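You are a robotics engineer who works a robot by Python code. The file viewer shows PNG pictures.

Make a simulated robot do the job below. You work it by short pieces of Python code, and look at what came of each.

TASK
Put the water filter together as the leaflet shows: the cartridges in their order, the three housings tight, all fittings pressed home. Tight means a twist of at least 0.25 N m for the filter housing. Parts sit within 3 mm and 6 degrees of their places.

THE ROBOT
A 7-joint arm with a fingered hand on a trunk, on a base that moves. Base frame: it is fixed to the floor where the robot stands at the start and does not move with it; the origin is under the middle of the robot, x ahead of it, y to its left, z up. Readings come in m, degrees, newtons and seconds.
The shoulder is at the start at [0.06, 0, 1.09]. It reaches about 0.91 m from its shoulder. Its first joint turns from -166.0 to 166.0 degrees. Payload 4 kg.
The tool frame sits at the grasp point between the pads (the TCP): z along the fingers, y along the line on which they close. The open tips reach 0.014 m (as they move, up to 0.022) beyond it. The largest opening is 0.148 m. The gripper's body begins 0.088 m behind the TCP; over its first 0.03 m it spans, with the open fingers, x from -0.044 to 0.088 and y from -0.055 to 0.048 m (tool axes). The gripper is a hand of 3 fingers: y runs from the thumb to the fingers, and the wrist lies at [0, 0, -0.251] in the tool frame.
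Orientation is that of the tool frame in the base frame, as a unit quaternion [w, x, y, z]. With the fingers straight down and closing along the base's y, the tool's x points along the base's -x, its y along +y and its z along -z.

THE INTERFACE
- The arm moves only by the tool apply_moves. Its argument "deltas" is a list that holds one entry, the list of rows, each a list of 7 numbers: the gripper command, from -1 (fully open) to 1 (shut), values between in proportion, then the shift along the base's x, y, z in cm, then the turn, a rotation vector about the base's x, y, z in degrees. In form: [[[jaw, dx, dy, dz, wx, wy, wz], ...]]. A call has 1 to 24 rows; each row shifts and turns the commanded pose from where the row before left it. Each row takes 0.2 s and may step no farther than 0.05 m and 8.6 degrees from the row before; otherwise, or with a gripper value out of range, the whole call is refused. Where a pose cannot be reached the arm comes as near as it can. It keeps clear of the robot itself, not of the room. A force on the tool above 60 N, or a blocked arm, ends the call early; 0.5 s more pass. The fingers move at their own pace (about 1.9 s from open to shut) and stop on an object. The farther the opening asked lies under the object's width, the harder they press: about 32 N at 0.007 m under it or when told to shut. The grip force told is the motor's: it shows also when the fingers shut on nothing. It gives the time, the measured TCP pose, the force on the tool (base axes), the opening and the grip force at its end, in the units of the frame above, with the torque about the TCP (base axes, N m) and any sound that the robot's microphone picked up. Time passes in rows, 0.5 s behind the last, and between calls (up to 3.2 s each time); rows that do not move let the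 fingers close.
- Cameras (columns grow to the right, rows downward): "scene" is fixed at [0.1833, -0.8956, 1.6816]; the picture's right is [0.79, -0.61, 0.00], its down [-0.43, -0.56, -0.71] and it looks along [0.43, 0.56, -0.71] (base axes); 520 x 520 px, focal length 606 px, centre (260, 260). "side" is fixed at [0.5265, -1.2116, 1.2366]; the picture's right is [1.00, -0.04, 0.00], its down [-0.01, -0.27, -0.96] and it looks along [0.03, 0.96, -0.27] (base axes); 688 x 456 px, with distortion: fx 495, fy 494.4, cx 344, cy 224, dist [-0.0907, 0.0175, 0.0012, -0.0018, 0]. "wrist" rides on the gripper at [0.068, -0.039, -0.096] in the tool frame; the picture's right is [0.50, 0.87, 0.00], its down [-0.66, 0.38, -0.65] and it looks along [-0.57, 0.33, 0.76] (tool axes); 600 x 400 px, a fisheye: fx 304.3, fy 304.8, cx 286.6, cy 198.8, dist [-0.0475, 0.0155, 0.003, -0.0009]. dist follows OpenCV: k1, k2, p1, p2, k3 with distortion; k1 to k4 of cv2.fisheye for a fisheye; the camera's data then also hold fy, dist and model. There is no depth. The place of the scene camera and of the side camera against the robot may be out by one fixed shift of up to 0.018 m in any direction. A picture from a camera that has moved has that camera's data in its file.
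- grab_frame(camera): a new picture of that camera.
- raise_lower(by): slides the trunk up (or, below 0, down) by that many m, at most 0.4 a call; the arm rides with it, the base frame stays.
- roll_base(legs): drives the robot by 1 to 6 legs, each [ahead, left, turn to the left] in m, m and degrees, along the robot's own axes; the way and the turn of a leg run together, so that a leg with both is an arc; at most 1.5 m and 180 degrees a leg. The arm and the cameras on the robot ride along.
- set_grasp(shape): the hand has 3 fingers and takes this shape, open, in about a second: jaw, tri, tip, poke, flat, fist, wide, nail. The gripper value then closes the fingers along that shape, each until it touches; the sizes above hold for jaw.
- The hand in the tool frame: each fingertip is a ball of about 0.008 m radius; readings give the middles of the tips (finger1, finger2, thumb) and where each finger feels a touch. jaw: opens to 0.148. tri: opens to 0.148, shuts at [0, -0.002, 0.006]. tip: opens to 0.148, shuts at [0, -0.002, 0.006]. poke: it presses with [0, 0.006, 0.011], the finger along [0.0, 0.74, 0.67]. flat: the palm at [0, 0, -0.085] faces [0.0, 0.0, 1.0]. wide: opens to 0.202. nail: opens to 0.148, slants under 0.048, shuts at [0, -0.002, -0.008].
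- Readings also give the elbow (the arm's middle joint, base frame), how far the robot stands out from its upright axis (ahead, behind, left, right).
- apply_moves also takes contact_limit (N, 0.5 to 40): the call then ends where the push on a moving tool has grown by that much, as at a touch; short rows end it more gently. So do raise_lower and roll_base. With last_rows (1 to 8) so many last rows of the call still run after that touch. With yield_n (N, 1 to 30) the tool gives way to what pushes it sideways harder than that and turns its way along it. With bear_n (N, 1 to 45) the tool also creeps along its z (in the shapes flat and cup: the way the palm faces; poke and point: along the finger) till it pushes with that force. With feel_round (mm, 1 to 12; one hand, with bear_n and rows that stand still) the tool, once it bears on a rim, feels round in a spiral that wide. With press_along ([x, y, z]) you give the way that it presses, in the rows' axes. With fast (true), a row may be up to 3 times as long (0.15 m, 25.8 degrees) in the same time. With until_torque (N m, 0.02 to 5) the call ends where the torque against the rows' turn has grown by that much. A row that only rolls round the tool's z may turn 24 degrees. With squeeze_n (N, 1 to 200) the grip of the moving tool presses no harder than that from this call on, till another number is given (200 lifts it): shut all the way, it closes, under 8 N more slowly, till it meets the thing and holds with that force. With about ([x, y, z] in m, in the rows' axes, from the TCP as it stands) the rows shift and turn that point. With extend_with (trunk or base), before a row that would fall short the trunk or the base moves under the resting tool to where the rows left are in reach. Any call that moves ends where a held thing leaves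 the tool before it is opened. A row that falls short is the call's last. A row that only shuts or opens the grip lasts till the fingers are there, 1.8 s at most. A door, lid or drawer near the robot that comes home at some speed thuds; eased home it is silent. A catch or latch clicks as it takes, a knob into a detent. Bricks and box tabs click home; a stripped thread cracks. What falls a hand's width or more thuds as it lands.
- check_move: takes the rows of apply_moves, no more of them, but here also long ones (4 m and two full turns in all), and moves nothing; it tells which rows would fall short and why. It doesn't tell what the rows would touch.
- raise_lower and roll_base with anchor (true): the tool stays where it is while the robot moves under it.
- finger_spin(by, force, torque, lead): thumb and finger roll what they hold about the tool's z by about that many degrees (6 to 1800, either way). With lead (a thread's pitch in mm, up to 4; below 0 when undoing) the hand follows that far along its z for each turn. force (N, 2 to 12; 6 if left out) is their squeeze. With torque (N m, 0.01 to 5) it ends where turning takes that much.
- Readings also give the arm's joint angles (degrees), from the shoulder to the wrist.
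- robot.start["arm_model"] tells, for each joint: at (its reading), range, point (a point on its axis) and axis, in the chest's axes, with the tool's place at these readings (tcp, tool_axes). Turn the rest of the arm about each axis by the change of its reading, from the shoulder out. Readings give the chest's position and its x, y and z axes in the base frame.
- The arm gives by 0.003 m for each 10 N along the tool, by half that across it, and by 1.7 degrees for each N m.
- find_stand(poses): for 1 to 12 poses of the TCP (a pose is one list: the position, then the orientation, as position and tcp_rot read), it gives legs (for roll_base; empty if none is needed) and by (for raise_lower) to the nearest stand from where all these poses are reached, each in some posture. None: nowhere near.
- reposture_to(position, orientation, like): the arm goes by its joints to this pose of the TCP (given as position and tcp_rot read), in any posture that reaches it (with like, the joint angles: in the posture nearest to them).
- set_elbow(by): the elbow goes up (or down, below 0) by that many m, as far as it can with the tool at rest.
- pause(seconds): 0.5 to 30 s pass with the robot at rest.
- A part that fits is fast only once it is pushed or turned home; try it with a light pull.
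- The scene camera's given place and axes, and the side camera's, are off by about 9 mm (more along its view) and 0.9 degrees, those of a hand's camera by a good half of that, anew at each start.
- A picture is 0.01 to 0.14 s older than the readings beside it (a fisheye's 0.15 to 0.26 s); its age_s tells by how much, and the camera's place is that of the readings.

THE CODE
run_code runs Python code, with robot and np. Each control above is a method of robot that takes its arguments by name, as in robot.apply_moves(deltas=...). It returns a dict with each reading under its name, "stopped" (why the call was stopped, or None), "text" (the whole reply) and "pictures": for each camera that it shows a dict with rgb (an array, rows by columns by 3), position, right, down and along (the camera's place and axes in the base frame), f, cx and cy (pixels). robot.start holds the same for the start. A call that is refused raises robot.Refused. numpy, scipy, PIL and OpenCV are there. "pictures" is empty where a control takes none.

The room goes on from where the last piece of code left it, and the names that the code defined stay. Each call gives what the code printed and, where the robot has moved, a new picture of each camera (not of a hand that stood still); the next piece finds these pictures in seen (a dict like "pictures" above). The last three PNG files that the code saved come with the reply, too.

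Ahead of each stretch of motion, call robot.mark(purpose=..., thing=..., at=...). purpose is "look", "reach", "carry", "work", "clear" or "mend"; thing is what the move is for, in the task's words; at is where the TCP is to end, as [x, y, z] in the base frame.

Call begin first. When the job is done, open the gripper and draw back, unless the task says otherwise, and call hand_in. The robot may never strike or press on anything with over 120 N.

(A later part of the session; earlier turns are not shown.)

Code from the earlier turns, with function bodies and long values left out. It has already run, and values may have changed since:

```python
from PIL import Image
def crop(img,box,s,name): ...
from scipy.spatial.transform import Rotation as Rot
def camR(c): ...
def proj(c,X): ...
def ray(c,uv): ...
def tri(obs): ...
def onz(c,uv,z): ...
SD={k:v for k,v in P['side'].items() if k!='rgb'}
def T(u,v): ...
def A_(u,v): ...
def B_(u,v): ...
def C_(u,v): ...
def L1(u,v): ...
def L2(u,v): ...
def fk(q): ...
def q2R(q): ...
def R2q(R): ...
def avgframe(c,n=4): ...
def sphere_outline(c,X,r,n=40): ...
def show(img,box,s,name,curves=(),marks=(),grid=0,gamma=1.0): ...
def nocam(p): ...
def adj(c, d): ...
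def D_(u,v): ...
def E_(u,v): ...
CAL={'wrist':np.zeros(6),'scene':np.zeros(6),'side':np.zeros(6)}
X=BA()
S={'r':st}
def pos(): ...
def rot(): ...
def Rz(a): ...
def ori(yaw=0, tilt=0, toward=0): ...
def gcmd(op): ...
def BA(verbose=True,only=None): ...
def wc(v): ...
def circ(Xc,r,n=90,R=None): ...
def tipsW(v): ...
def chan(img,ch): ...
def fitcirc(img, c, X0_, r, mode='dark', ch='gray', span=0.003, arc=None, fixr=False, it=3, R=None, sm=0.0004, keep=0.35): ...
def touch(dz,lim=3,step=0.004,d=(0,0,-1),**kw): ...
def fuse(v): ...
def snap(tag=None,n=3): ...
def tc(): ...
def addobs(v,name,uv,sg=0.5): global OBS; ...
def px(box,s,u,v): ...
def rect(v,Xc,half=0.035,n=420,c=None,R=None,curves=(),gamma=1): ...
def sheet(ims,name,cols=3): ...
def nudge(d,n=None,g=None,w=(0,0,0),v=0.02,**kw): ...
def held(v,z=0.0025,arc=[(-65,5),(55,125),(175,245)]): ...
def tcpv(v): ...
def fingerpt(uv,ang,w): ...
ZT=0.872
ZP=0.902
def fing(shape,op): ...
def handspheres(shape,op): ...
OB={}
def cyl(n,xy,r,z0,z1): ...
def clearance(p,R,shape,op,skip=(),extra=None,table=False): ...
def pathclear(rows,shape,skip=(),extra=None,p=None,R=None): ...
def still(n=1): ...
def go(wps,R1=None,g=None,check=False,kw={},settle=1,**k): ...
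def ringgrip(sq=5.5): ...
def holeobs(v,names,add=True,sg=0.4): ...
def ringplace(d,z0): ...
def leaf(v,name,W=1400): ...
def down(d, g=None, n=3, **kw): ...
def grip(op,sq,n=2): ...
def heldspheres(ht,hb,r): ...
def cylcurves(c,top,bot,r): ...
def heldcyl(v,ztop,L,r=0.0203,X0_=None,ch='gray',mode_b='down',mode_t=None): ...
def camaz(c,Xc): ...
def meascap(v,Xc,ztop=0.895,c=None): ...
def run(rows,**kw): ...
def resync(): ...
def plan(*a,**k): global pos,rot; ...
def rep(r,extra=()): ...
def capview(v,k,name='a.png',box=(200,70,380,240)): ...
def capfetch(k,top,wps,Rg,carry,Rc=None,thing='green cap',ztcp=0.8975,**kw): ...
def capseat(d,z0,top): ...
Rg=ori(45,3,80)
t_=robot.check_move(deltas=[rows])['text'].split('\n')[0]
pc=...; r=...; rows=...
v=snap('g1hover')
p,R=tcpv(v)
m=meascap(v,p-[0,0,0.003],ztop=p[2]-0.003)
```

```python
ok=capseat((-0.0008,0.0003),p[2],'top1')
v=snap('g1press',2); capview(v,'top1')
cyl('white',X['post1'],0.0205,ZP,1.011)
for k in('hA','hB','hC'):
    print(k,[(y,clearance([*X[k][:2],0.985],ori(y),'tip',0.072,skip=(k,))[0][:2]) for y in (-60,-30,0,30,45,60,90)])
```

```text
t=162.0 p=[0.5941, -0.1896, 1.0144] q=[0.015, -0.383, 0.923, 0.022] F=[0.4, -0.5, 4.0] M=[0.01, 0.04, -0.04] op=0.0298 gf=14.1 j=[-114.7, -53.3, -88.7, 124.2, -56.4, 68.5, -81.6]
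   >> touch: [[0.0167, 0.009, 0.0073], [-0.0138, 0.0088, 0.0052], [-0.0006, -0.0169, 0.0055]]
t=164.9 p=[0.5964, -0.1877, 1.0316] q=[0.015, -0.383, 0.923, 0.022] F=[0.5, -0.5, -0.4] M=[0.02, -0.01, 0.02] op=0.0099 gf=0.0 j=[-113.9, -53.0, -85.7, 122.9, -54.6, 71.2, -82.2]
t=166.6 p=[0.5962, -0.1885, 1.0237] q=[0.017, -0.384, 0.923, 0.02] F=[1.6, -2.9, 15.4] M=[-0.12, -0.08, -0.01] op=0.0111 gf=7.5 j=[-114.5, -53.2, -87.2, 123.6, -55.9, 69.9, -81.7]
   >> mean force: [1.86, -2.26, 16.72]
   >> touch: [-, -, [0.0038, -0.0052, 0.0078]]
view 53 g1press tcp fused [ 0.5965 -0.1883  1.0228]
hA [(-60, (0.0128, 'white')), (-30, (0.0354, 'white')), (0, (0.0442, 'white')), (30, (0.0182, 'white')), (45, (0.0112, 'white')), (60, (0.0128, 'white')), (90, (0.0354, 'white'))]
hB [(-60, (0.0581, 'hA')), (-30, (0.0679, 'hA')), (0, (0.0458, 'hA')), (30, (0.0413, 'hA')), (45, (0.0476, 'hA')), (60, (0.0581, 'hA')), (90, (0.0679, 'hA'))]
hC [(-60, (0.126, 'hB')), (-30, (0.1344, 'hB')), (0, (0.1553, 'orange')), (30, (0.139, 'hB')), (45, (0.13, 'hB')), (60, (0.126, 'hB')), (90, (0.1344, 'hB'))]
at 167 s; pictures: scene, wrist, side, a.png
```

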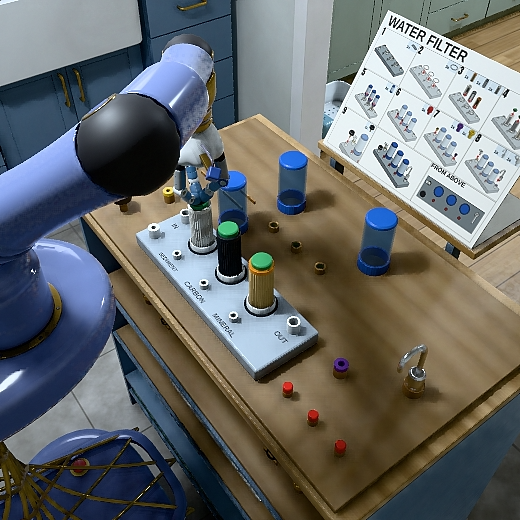

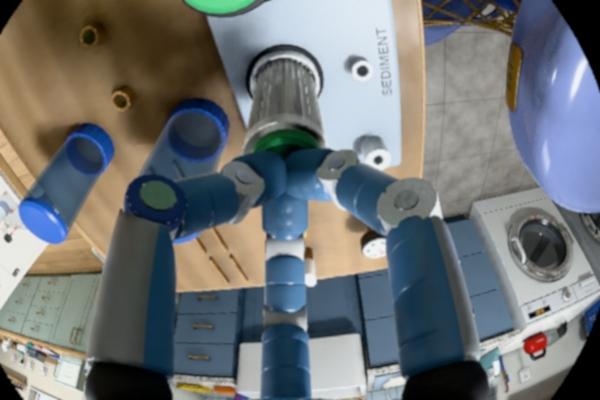

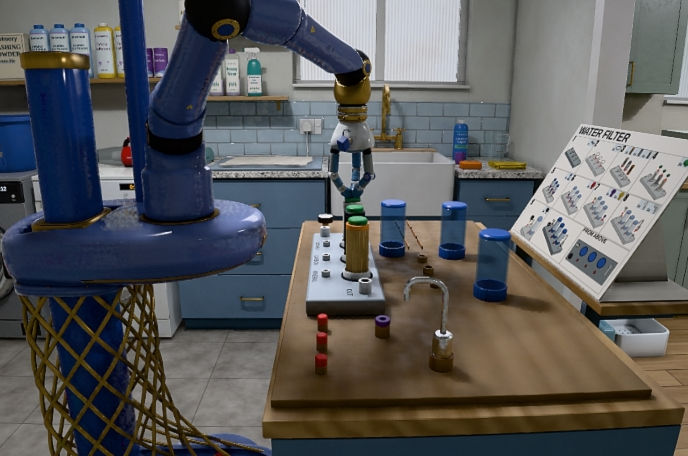

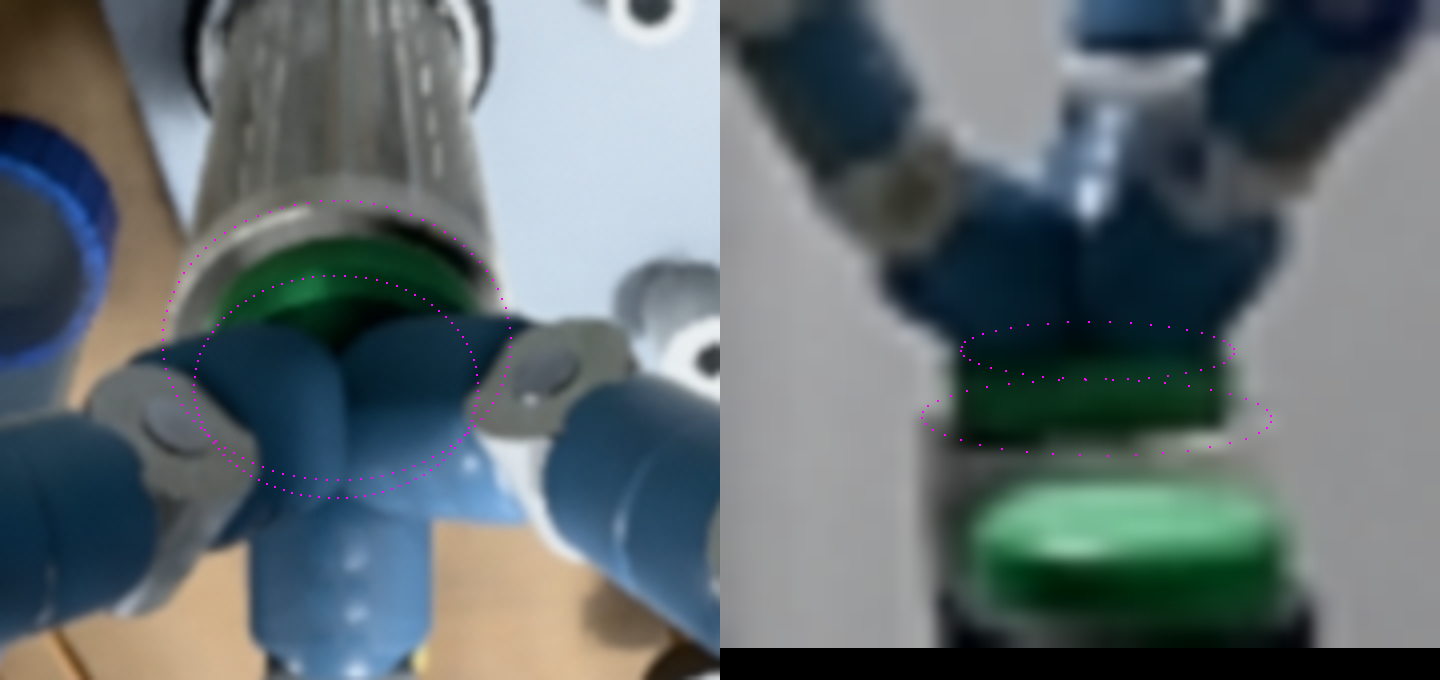

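```python
Rg=ori(112)
rows=plan([[0.5965,-0.188,1.055],[0.675,-0.16,1.045],[X['hA'][0],X['hA'][1],1.018]],Rg,g=gcmd(0.076),v=0.04,blend=0.03,gspan=(0.1,0.8),rspan=(0.1,1),w=8.5)
t_=robot.check_move(deltas=[rows])['text'].split('\n')[0]; print(len(rows),t_)
if t_.startswith('every'):
    robot.mark(purpose='reach',thing='filter housing',at=[float(X['hA'][0]),float(X['hA'][1]),0.986])
    run(rows+[[rows[-1][0],0,0,0,0,0,0]]*2)
    v=snap('hA'); holeobs(v,['v1','v2','portIN','portG']); c=wc(v); p,R=tcpv(v); az=camaz(c,X['hA'])
    far=fitcirc(v['rgb'],c,[*X['hA'][:2],0.990],0.028,'down',ch='br',span=0.004,arc=[(az+70,az+290)]); print(far[:3],p)
    show(v['rgb'],(120,0,460,320),4,'a.png',[proj(c,circ([*X['hA'][:2],z],r_)) for z,r_ in((0.991,0.028),(0.872,0.030),(0.892,0.030))])
```

```text
12 every row is in reach
t=169.5 p=[0.6866, -0.1552, 1.0173] q=[0.002, 0.83, -0.557, -0.001] F=[-0.1, -0.2, 0.4] M=[-0.02, 0.01, 0.03] op=0.0757 gf=0.1 j=[-134.0, -66.6, -89.8, 102.7, -66.9, 85.3, -146.5]
   >> mean force: [0.44, 0.28, -0.17]
view 54 hA tcp fused [ 0.6874 -0.1547  1.0179]
v1 d(mm) [0.3 0.4 0. ] r 4.58 e 0.18
v2 d(mm) [ 0.2 -1.4  0. ] r 3.72 e 0.11
portIN d(mm) [-0.4 -0.8  0. ] r 6.99 e 0.1
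portG d(mm) [-0.4 -1.2  0. ] r 3.52 e 0.18
(array([ 0.6872, -0.1553,  0.99  ]), np.float64(0.027597860296405687), np.float64(0.0747069042626794)) [ 0.6874 -0.1547  1.0179]
at 170 s; pictures: scene, wrist, side, a.png
```

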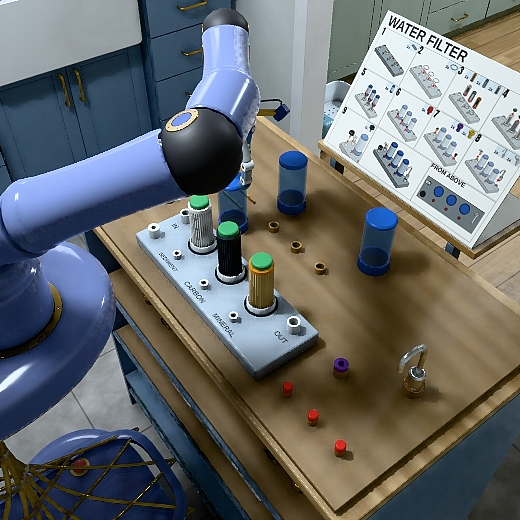

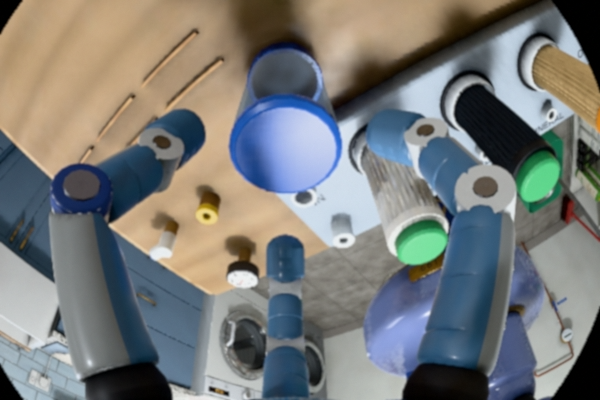

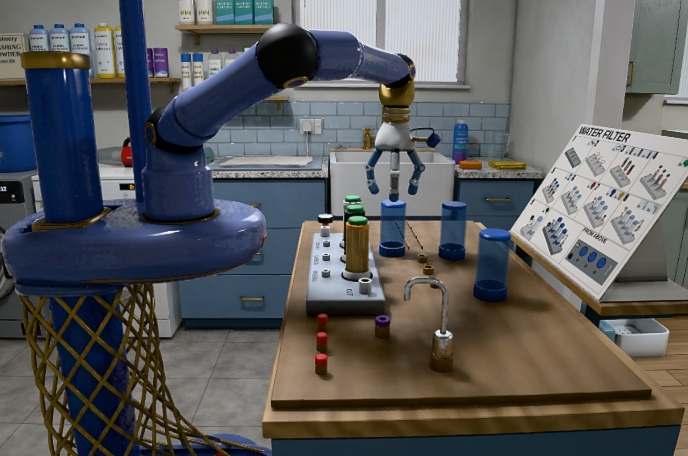

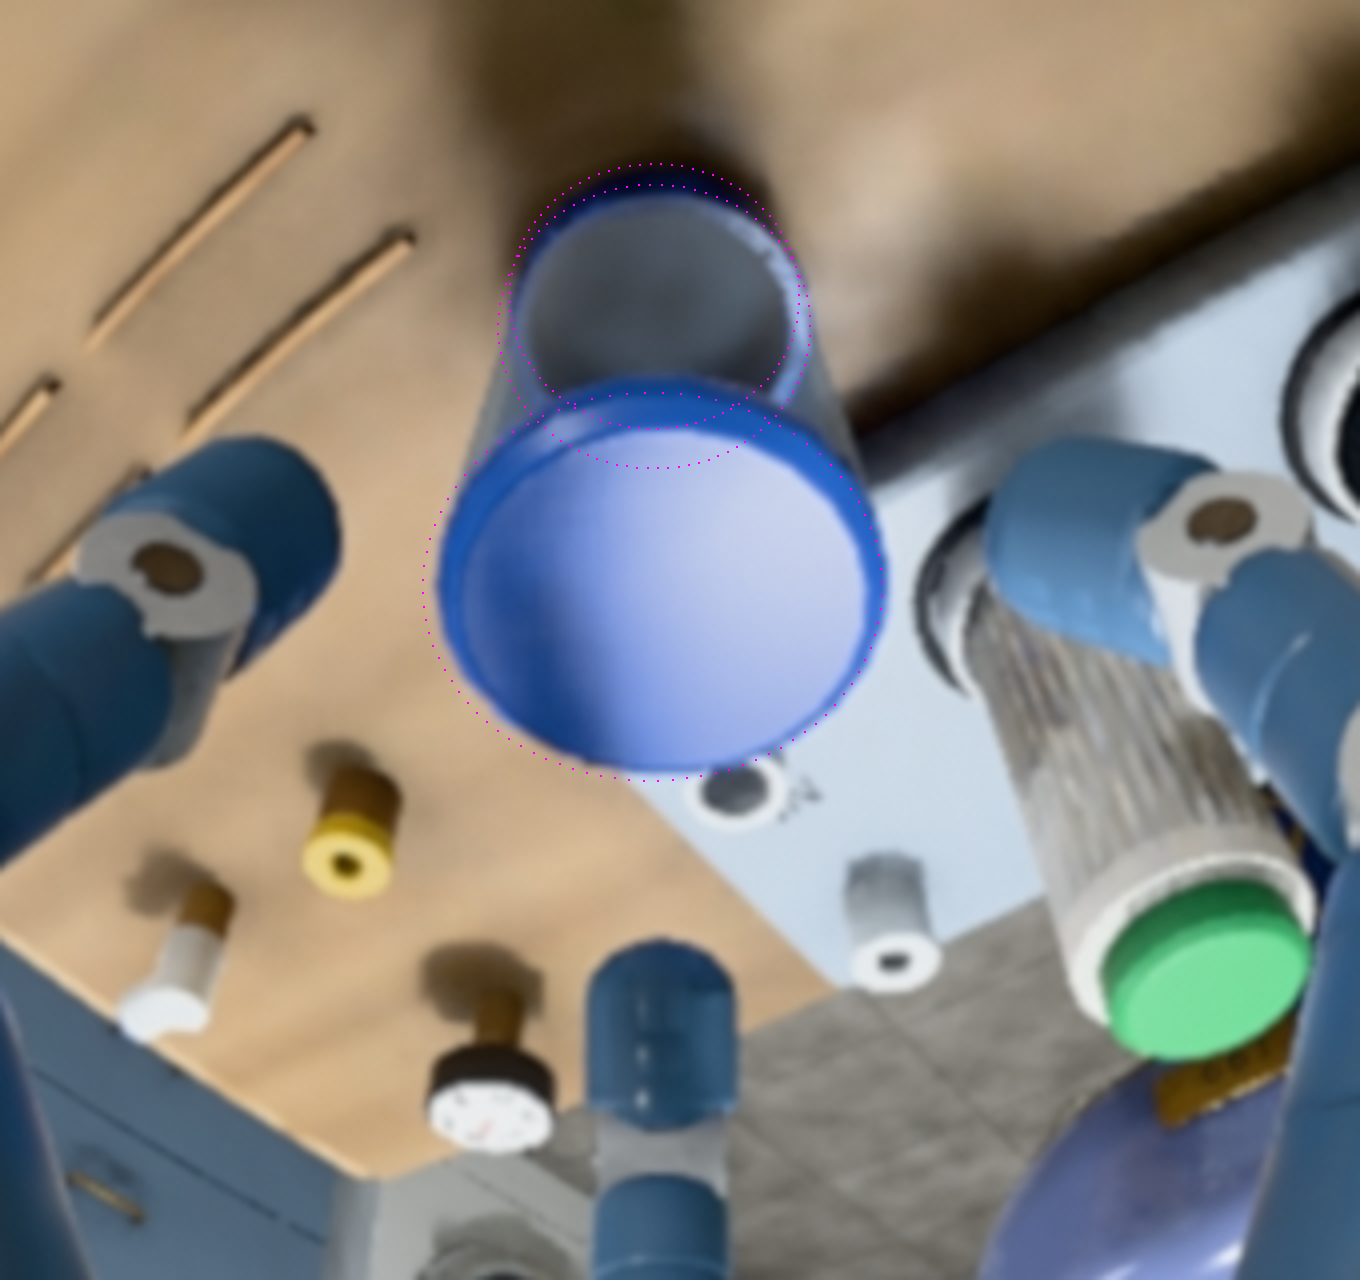

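```python
addobs(v,'yellow',px((120,0),4,346,864)); addobs(v,'gauge',px((120,0),4,491,1117),0.7)
run(down((-0.0002,-0.0006,-0.034),gcmd(0.067),4))
r=grip(0.0,16)
v=snap('hAgrip'); c=wc(v); p,R=tcpv(v)
az=camaz(c,p)
bot=fitcirc(v['rgb'],c,[p[0],p[1],0.892],0.0295,'down',ch='br',span=0.003,arc=[(az-80,az+80)]); print(bot[:3],p)
hb=R.T@(np.array([p[0],p[1],ZT])-p); ht=R.T@(np.array([p[0],p[1],0.991])-p); print(hb,ht)
a_=show(v['rgb'],(170,20,400,290),3.5,'a.png',[proj(c,circ([p[0],p[1],z],r_)) for z,r_ in((0.990,0.0276),(0.872,0.0295),(0.892,0.0295))])
del OB['hA']
tgt=np.array([X['post1'][0],X['post1'][1],1.021])-Rg@hb; print(tgt)
rows=plan([[p[0],p[1],1.145],[tgt[0]+0.002,tgt[1]+0.001,1.145],tgt],Rg,v=0.04,blend=0.025)
pc=pathclear(rows,'tip',extra=heldspheres(ht,hb,0.0295)); t_=robot.check_move(deltas=[rows])['text'].split('\n')[0]; print(len(rows),pc,t_)
if pc[0]>0.005 and 0.045<r['opening']<0.06 and t_.startswith('every'):
    robot.mark(purpose='carry',thing='filter housing',at=[float(tgt[0]),float(tgt[1]),1.025])
    run(rows+still(1))
    v=snap('hAhover'); c=wc(v); p,R=tcpv(v); print(p+R@hb)
    show(v['rgb'],(170,0,400,290),3.5,'b.png',[proj(c,circ(p+R@hb,0.0295)),proj(c,circ(p+R@hb+[0,0,0.02],0.0295)),proj(c,circ([*X['post1'][:2],0.904],0.0295))])
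    sd_=avgframe('side',3); cd=adj(SD,CAL['side'])
    show(sd_['rgb'],(325,125,385,260),8,'c.png',cylcurves(cd,p+R@ht,p+R@hb,0.0295)+[proj(cd,circ([*X['post1'][:2],1.0095],0.016,40))])
```

```text
t=170.8 p=[0.6879, -0.1567, 0.9814] q=[0.002, 0.83, -0.558, -0.001] F=[-0.4, -0.9, 0.8] M=[0.0, 0.0, 0.03] op=0.0671 gf=0.0 j=[-134.3, -68.9, -93.2, 104.6, -70.1, 82.0, -145.3]
t=172.3 p=[0.6879, -0.1567, 0.9814] q=[0.001, 0.83, -0.558, 0.0] F=[1.1, 0.0, 0.0] M=[0.0, 0.03, 0.0] op=0.0511 gf=16.7 j=[-134.3, -68.9, -93.2, 104.6, -70.1, 81.9, -145.3]
   >> mean force: [0.14, 0.08, 0.08]
   >> touch: [[0.0224, 0.0137, 0.0052], [-0.025, 0.0151, 0.0046], [-0.0002, -0.0272, 0.0056]]
[[0.0274, 0.0171, 0.005], [-0.0286, 0.0179, 0.0041], [-0.0001, -0.0319, 0.0059]]
view 55 hAgrip tcp fused [ 0.6883 -0.1566  0.9818]
(array([ 0.6881, -0.156 ,  0.892 ]), np.float64(0.02940254316934558), np.float64(0.09148795431051898)) [ 0.6883 -0.1566  0.9818]
[ 0.     -0.0003  0.1098] [-0.      0.     -0.0092]
[ 0.5962 -0.1878  1.1308]
10 (0.0089, 'white', 'held', 9) every row is in reach
t=174.8 p=[0.5982, -0.1882, 1.1319] q=[0.001, 0.83, -0.558, 0.0] F=[0.1, 0.1, -1.0] M=[-0.04, 0.0, 0.0] op=0.0508 gf=15.9 j=[-117.0, -57.9, -69.6, 112.0, -52.8, 94.4, -145.7]
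   >> touch: [[0.0227, 0.0135, 0.005], [-0.025, 0.014, 0.0054], [-0.0001, -0.0281, 0.006]]
view 56 hAhover tcp fused [ 0.5972 -0.1879  1.1309]
[ 0.5973 -0.1878  1.0211]
at 175 s; pictures: scene, wrist, side, a.png, b.png, c.png
```

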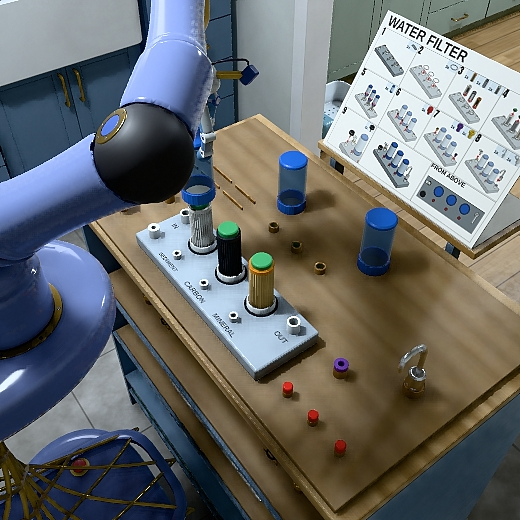

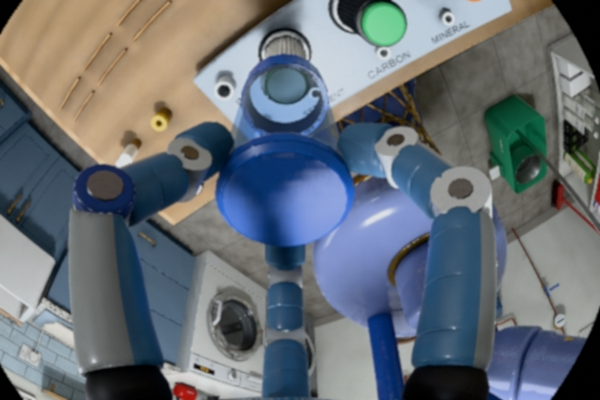

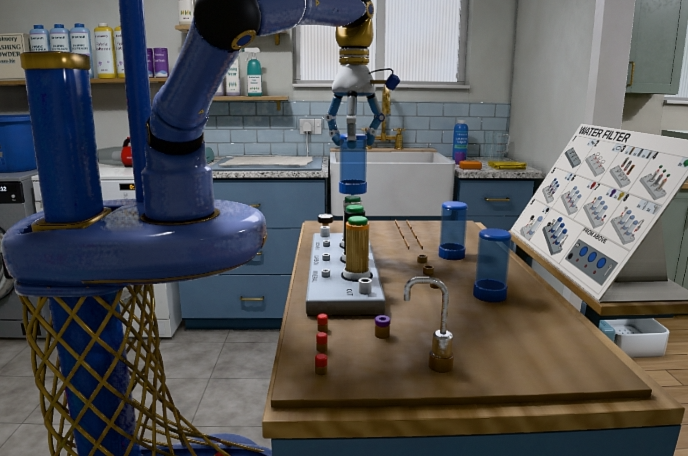

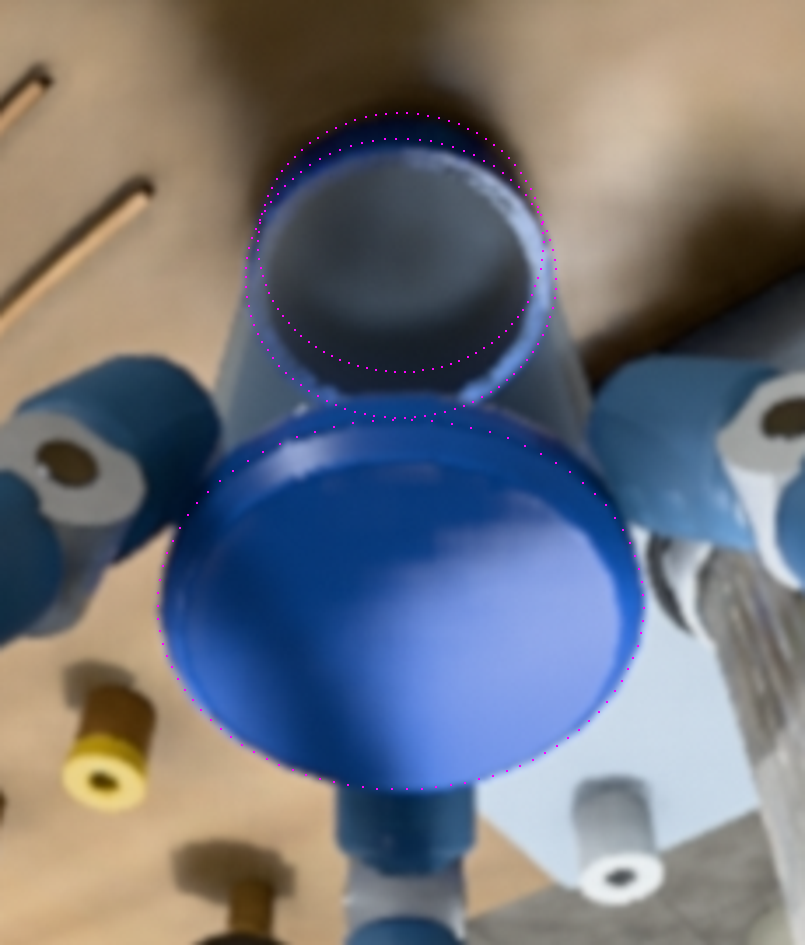

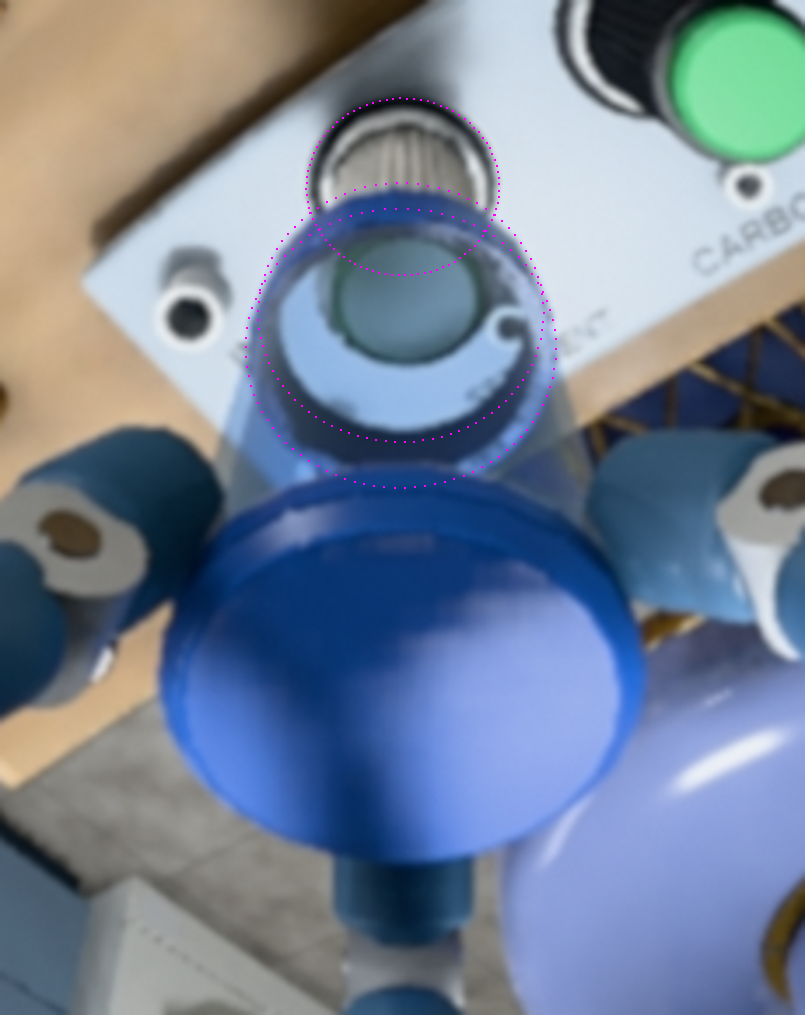

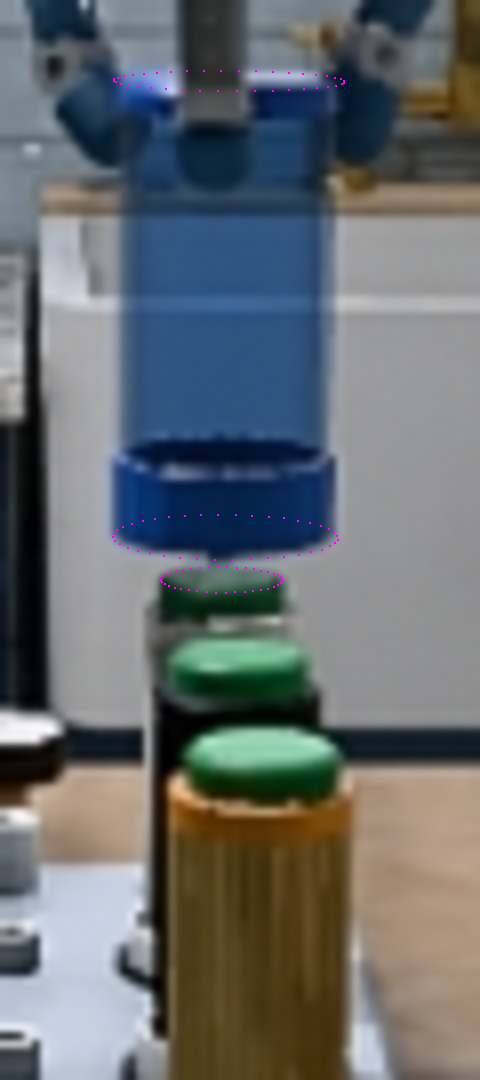

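```python
rows=plan([[X['post1'][0],X['post1'][1]+0.0002,1.034]],Rg,v=0.022)
run(rows+still(1))
def housemeas(v,k,hb):
    holeobs(v,['v1','v2','v3','portIN','portG','portOUT']); BA(verbose=False)
    c=wc(v); p,R=tcpv(v); az=camaz(c,p); B=p+R@hb
    bot=fitcirc(v['rgb'],c,B,0.0292,'down',ch='br',span=0.003,fixr=True,arc=[(az-80,az+80)])
    print('model bottom',B,'seen',bot[:3],'seat',X[k])
    a_=show(v['rgb'],(210,10,370,170),5,None,[proj(c,circ(bot[0],0.0292)),proj(c,circ([*X[k][:2],0.904],0.0292))],gamma=0.8)
    sd_=avgframe('side',3); cd=adj(SD,CAL['side']); uv=proj(cd,X[k])[0].astype(int)
    b_=show(sd_['rgb'],(uv[0]-30,uv[1]-65,uv[0]+30,uv[1]+25),9,None,cylcurves(cd,p+R@ht,bot[0],0.0292))
    sheet([a_,b_],'a.png',2)
    return bot[0],p
v=snap('hAlow'); B,p=housemeas(v,'post1',hb)
```

```text
t=176.7 p=[0.5955, -0.1866, 1.0348] q=[-0.002, 0.828, -0.561, -0.001] F=[0.1, -0.3, -1.2] M=[0.03, 0.01, 0.03] op=0.0508 gf=16.5 j=[-117.7, -63.5, -80.1, 122.2, -62.4, 83.6, -141.0]
   >> touch: [[0.0229, 0.0129, 0.005], [-0.0248, 0.0137, 0.0056], [0.0001, -0.028, 0.0048]]
view 57 hAlow tcp fused [ 0.5954 -0.1869  1.0349]
v1 d(mm) [ 0.7 -0.8  0. ] r 4.3 e 0.09
v2 d(mm) [ 1.1 -1.5  0. ] r 4.89 e 0.22
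v3 d(mm) [1.  0.1 0. ] r 3.8 e 0.07
portIN d(mm) [-3.5 -1.2  0. ] r 12.39 e 0.2
portG d(mm) [-1.6  0.9  0. ] r 4.98 e 0.21
model bottom [ 0.5954 -0.1861  0.925 ] seen (array([ 0.5944, -0.1854,  0.925 ]), 0.0292, np.float64(0.20793372900954588)) seat [ 0.5966 -0.1879  0.9282]
at 177 s; pictures: scene, wrist, side, a.png
```

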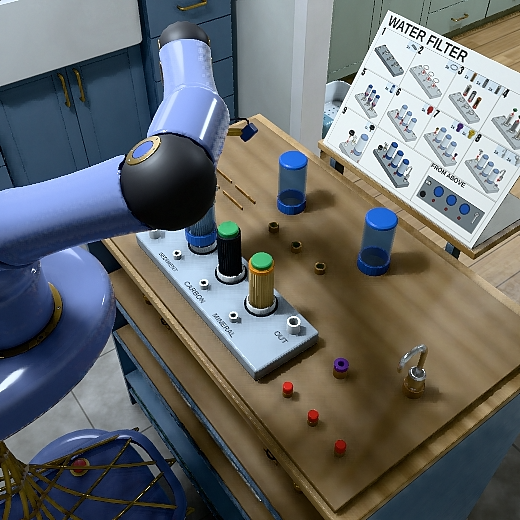

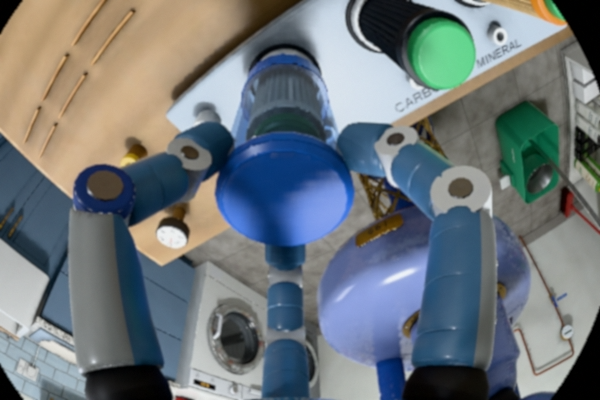

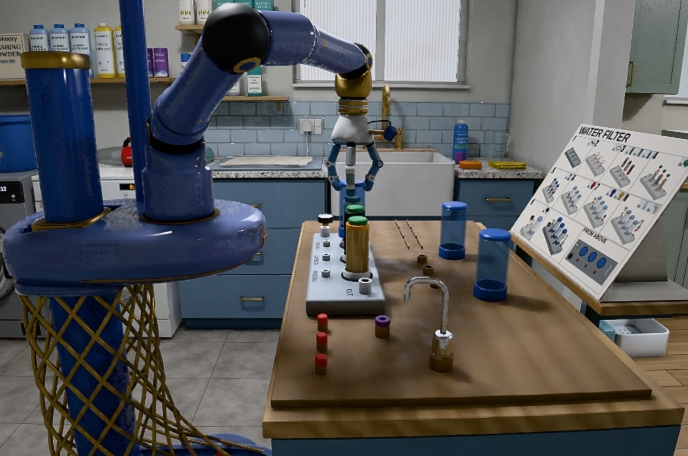

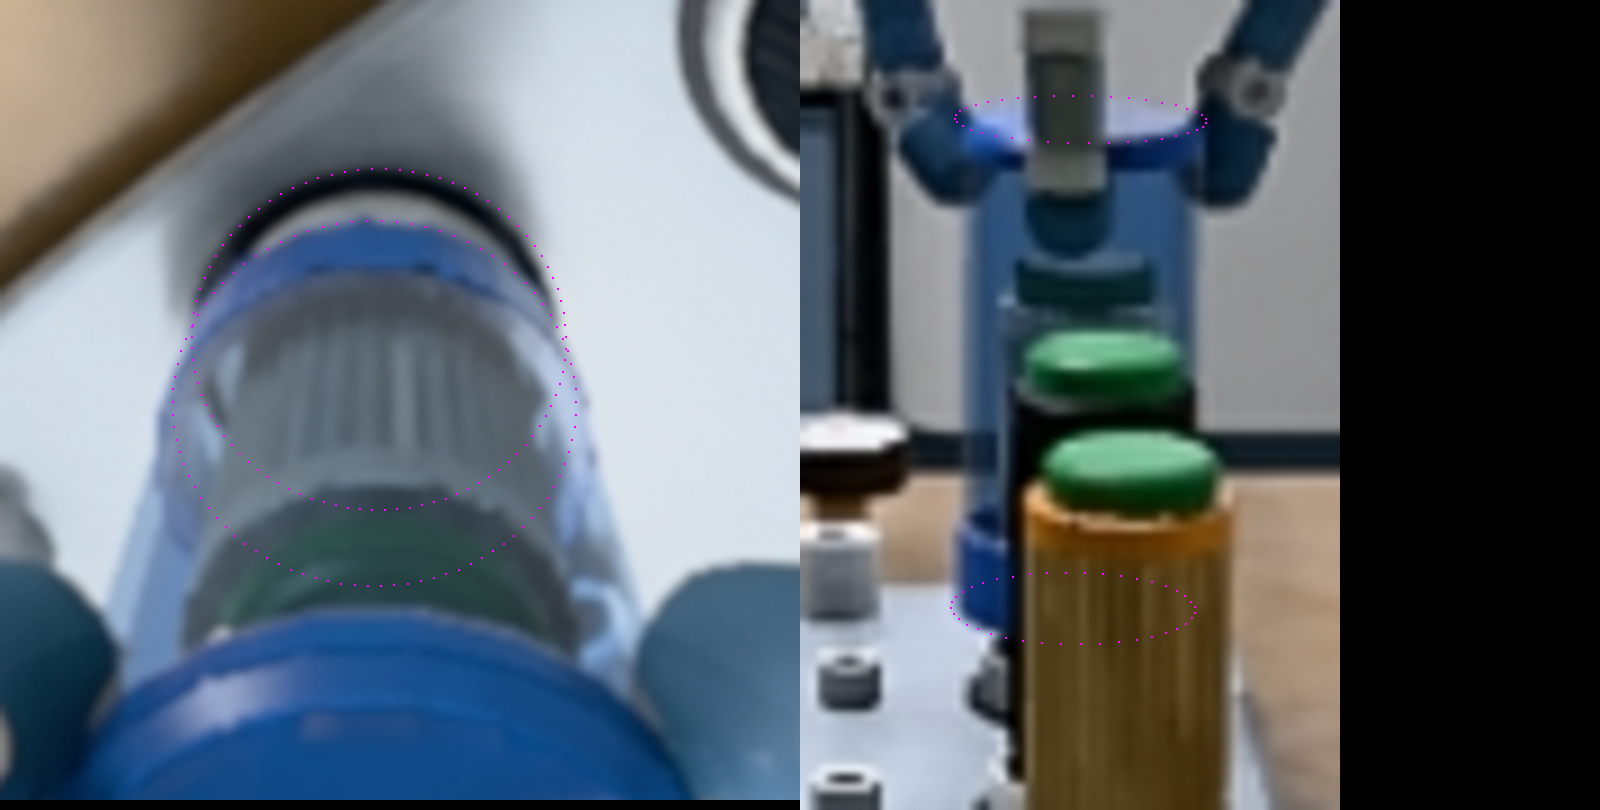

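```python
import inspect
w=avgframe('wrist',3); Image.fromarray(w['rgb']).resize((1200,800),Image.BICUBIC).save('a.png')
s_=avgframe('side',3); show(s_['rgb'],(280,130,520,330),5,'b.png')
s2=avgframe('scene',3); show(s2['rgb'],(100,100,420,400),3.5,'c.png')
```

```text
at 177 s; pictures: a.png, b.png, c.png
```

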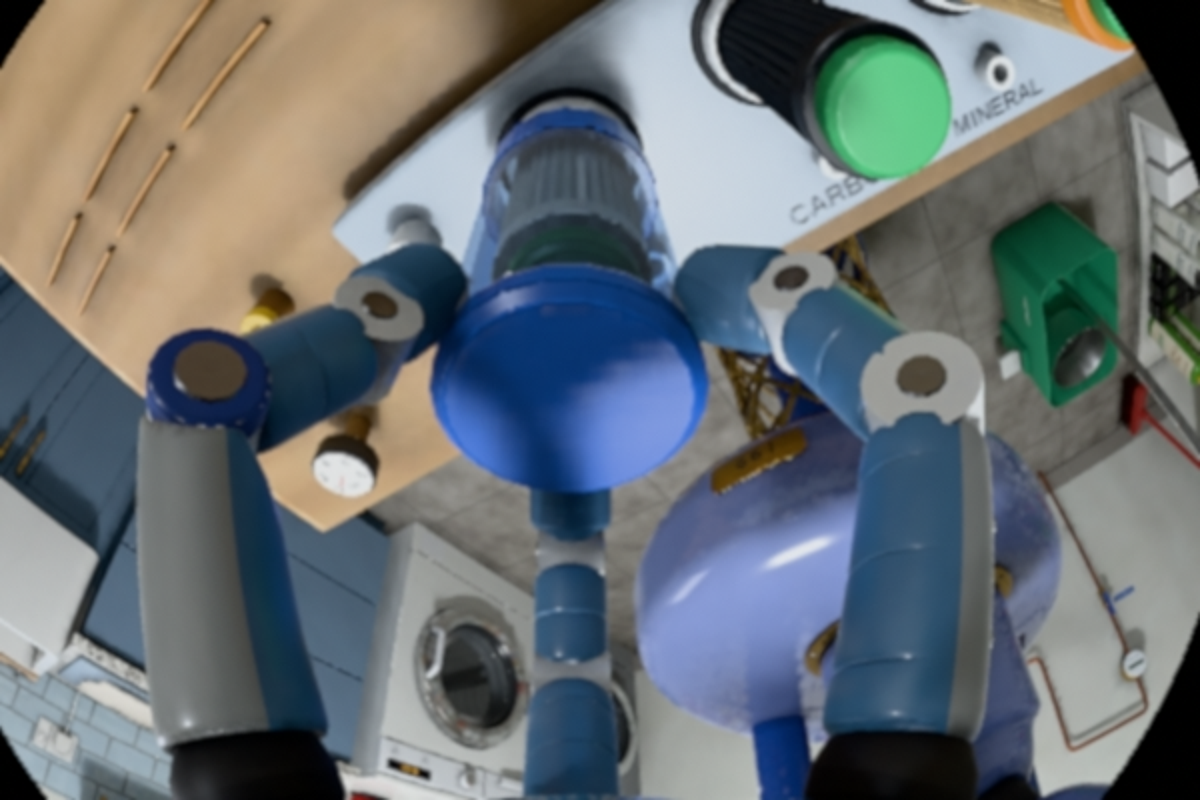

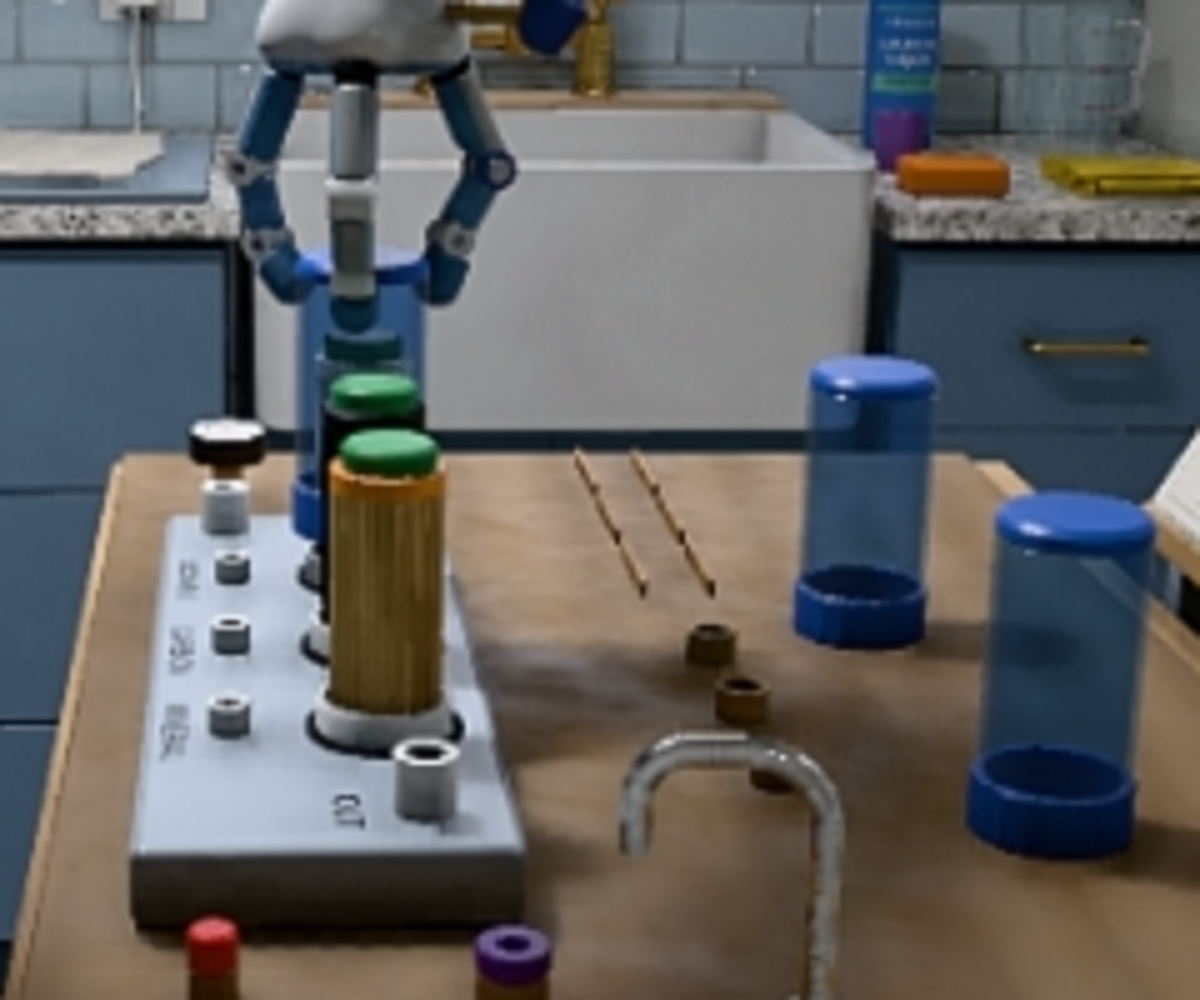

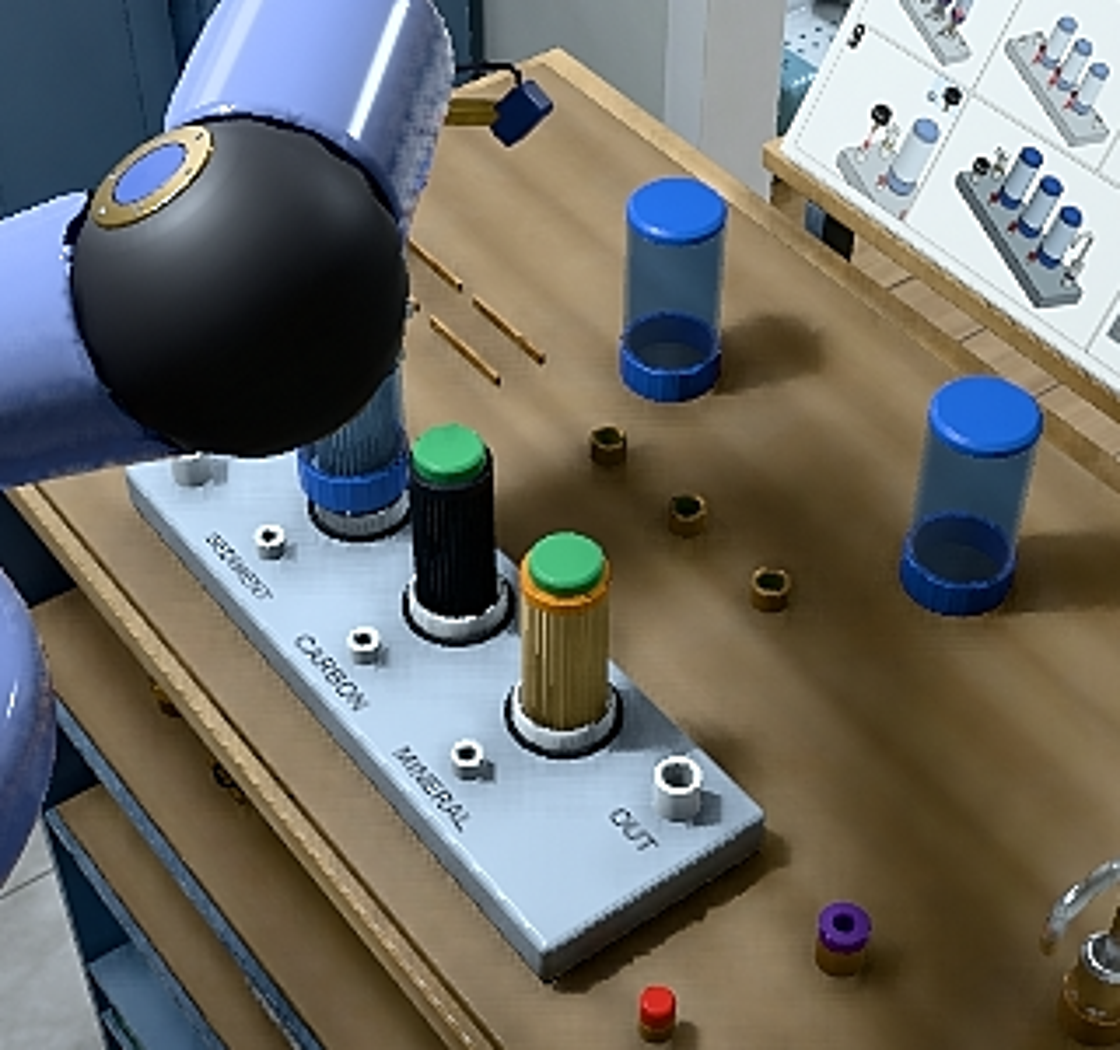

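```python
robot.mark(purpose='carry',thing='first filter housing',at=[0.5967,-0.1882,1.022])
rows=[[1,0.12,-0.15,-0.3,0,0,0]]+[[1,0,0,-0.4,0,0,0]]*5
r=run(rows,contact_limit=4)
v=snap('hA touch'); print(housemeas(v,'post1',hb))
```

```text
t=178.2 p=[0.5966, -0.1886, 1.0252] q=[-0.002, 0.828, -0.561, 0.0] F=[-0.2, -0.5, -1.0] M=[-0.03, -0.02, 0.03] op=0.0513 gf=15.5 j=[-117.9, -64.9, -81.1, 122.8, -64.2, 83.3, -140.5]
   >> touch: [[0.0227, 0.0133, 0.0043], [-0.0256, 0.014, 0.0047], [-0.0008, -0.0279, 0.0055]]
   >> stopped in row 5: the force on the tool changed by as much as was asked; the commanded pose now lies on the row's line, as far along as the tool got
view 58 hA touch tcp fused [ 0.5964 -0.1882  1.0247]
v1 d(mm) [0.1 0.2 0. ] r 4.34 e 0.11
v2 d(mm) [ 0.3 -0.2  0. ] r 5.67 e 0.17
v3 d(mm) [-0.   0.1  0. ] r 3.88 e 0.01
portIN d(mm) [  0.9 -17.3   0. ] r 20.77 e 0.28
portG d(mm) [0.1 2.2 0. ] r 4.03 e 0.19
model bottom [ 0.5966 -0.188   0.9144] seen (array([ 0.5963, -0.188 ,  0.9144]), 0.0292, np.float64(0.10305503769211453)) seat [ 0.5966 -0.1878  0.9282]
(array([ 0.5963, -0.188 ,  0.9144]), array([ 0.5961, -0.1885,  1.0241]))
at 178 s; pictures: scene, wrist, side, a.png
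```

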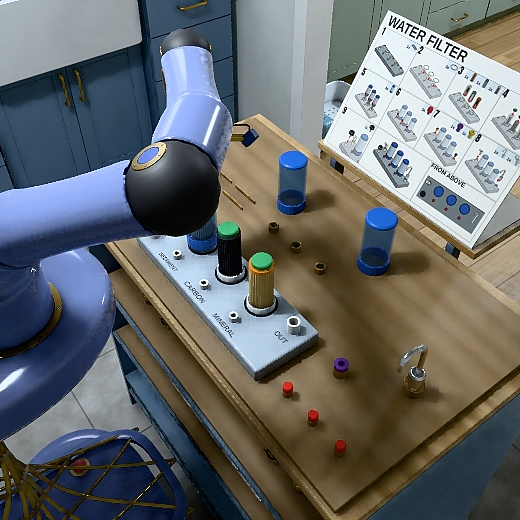

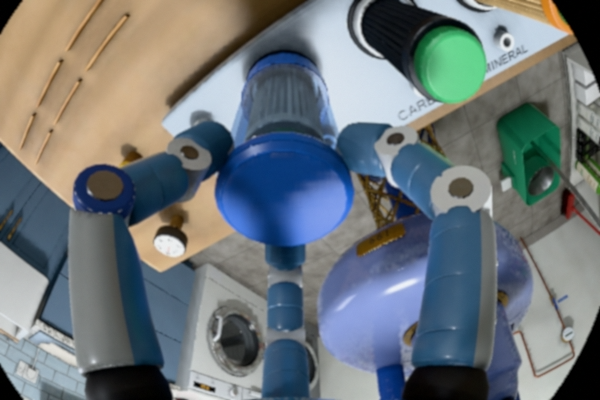

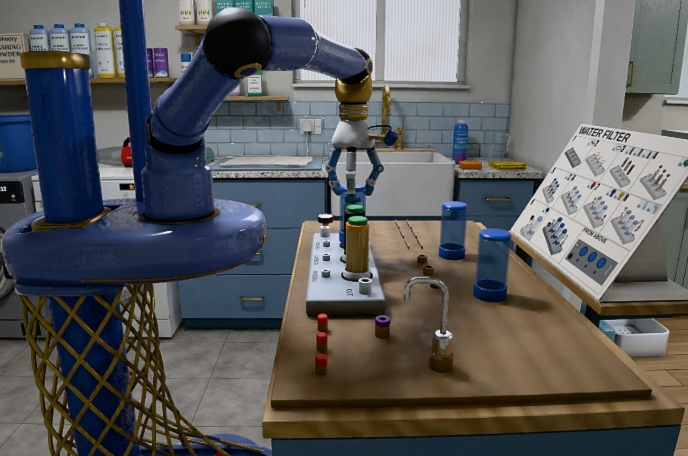

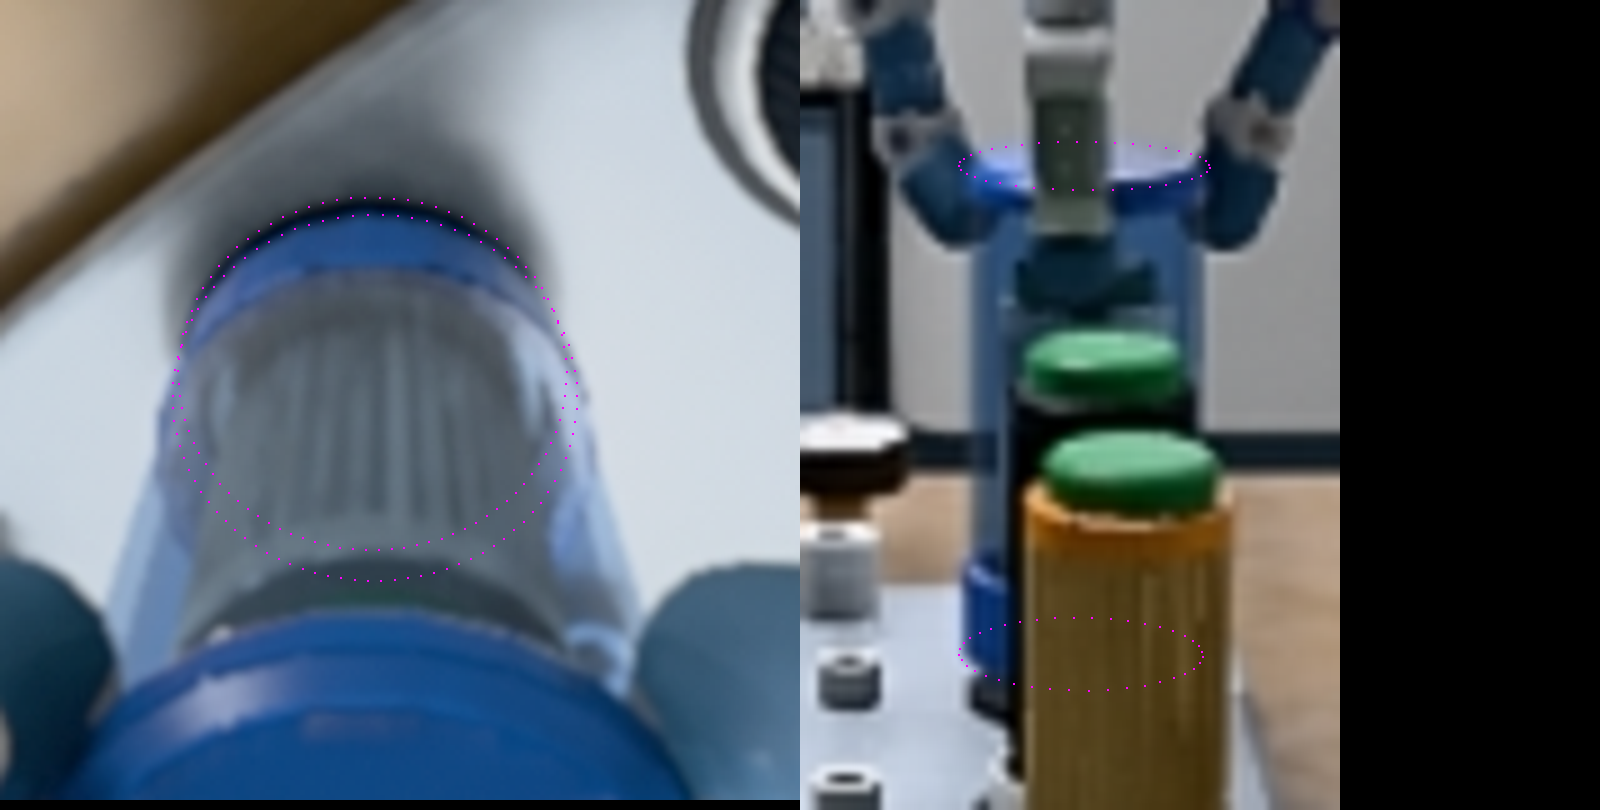

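```python
robot.mark(purpose='work',thing='first filter housing',at=[0.5966,-0.188,1.015])
rows=[[1,0,0,0,0,0,0],[1,0,0,0,0,0,-8]]+[[1,0,0,0,0,0,-15]]*9
r=run(rows,bear_n=4,until_torque=0.3)
print(r['text'])
```

```text
t=180.9 p=[0.5955, -0.1885, 1.0239] q=[0.001, 0.271, 0.963, -0.001] F=[1.0, 2.0, 0.8] M=[0.0, 0.03, 0.01] op=0.0512 gf=16.1 j=[-118.9, -33.6, -100.6, 122.9, -40.4, 57.4, -17.9]
   >> touch: [[0.0237, 0.0126, 0.0057], [-0.0241, 0.0144, 0.0054], [0.0005, -0.028, 0.0066]]
time: 180.9
position: [0.5955, -0.1885, 1.0239]
tcp_rot: [0.001, 0.271, 0.963, -0.001]
wrist_force: [1.0, 2.0, 0.8]
ft_torque: [0.0, 0.03, 0.01]
opening: 0.0512
grasp_force: 16.1
shape: tip
fingertips: [[0.0277, 0.015, 0.0047], [-0.0286, 0.0165, 0.0052], [-0.0005, -0.0334, 0.0058]]
touch: [[0.0237, 0.0126, 0.0057], [-0.0241, 0.0144, 0.0054], [0.0005, -0.028, 0.0066]]
joint angles: [-118.9, -33.6, -100.6, 122.9, -40.4, 57.4, -17.9]
elbow: [0.362, -0.3588, 1.4243]
joints allow a turn about the tool's z of: [220.0, -180.0]
trunk travel left (down, up): [-0.584, 0.006]
robot x, y, heading: [0.1801, -0.2077, 0.3]
stands out: [0.489, 0.322, 0.317, 0.318]
chest position: [0.1783, -0.206, 1.1483]
chest axes: [[1.0, 0.0003, -0.0002], [-0.0003, 1.0, -0.0001], [0.0002, 0.0001, 1.0]]
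at 181 s; pictures: scene, wrist, side
```

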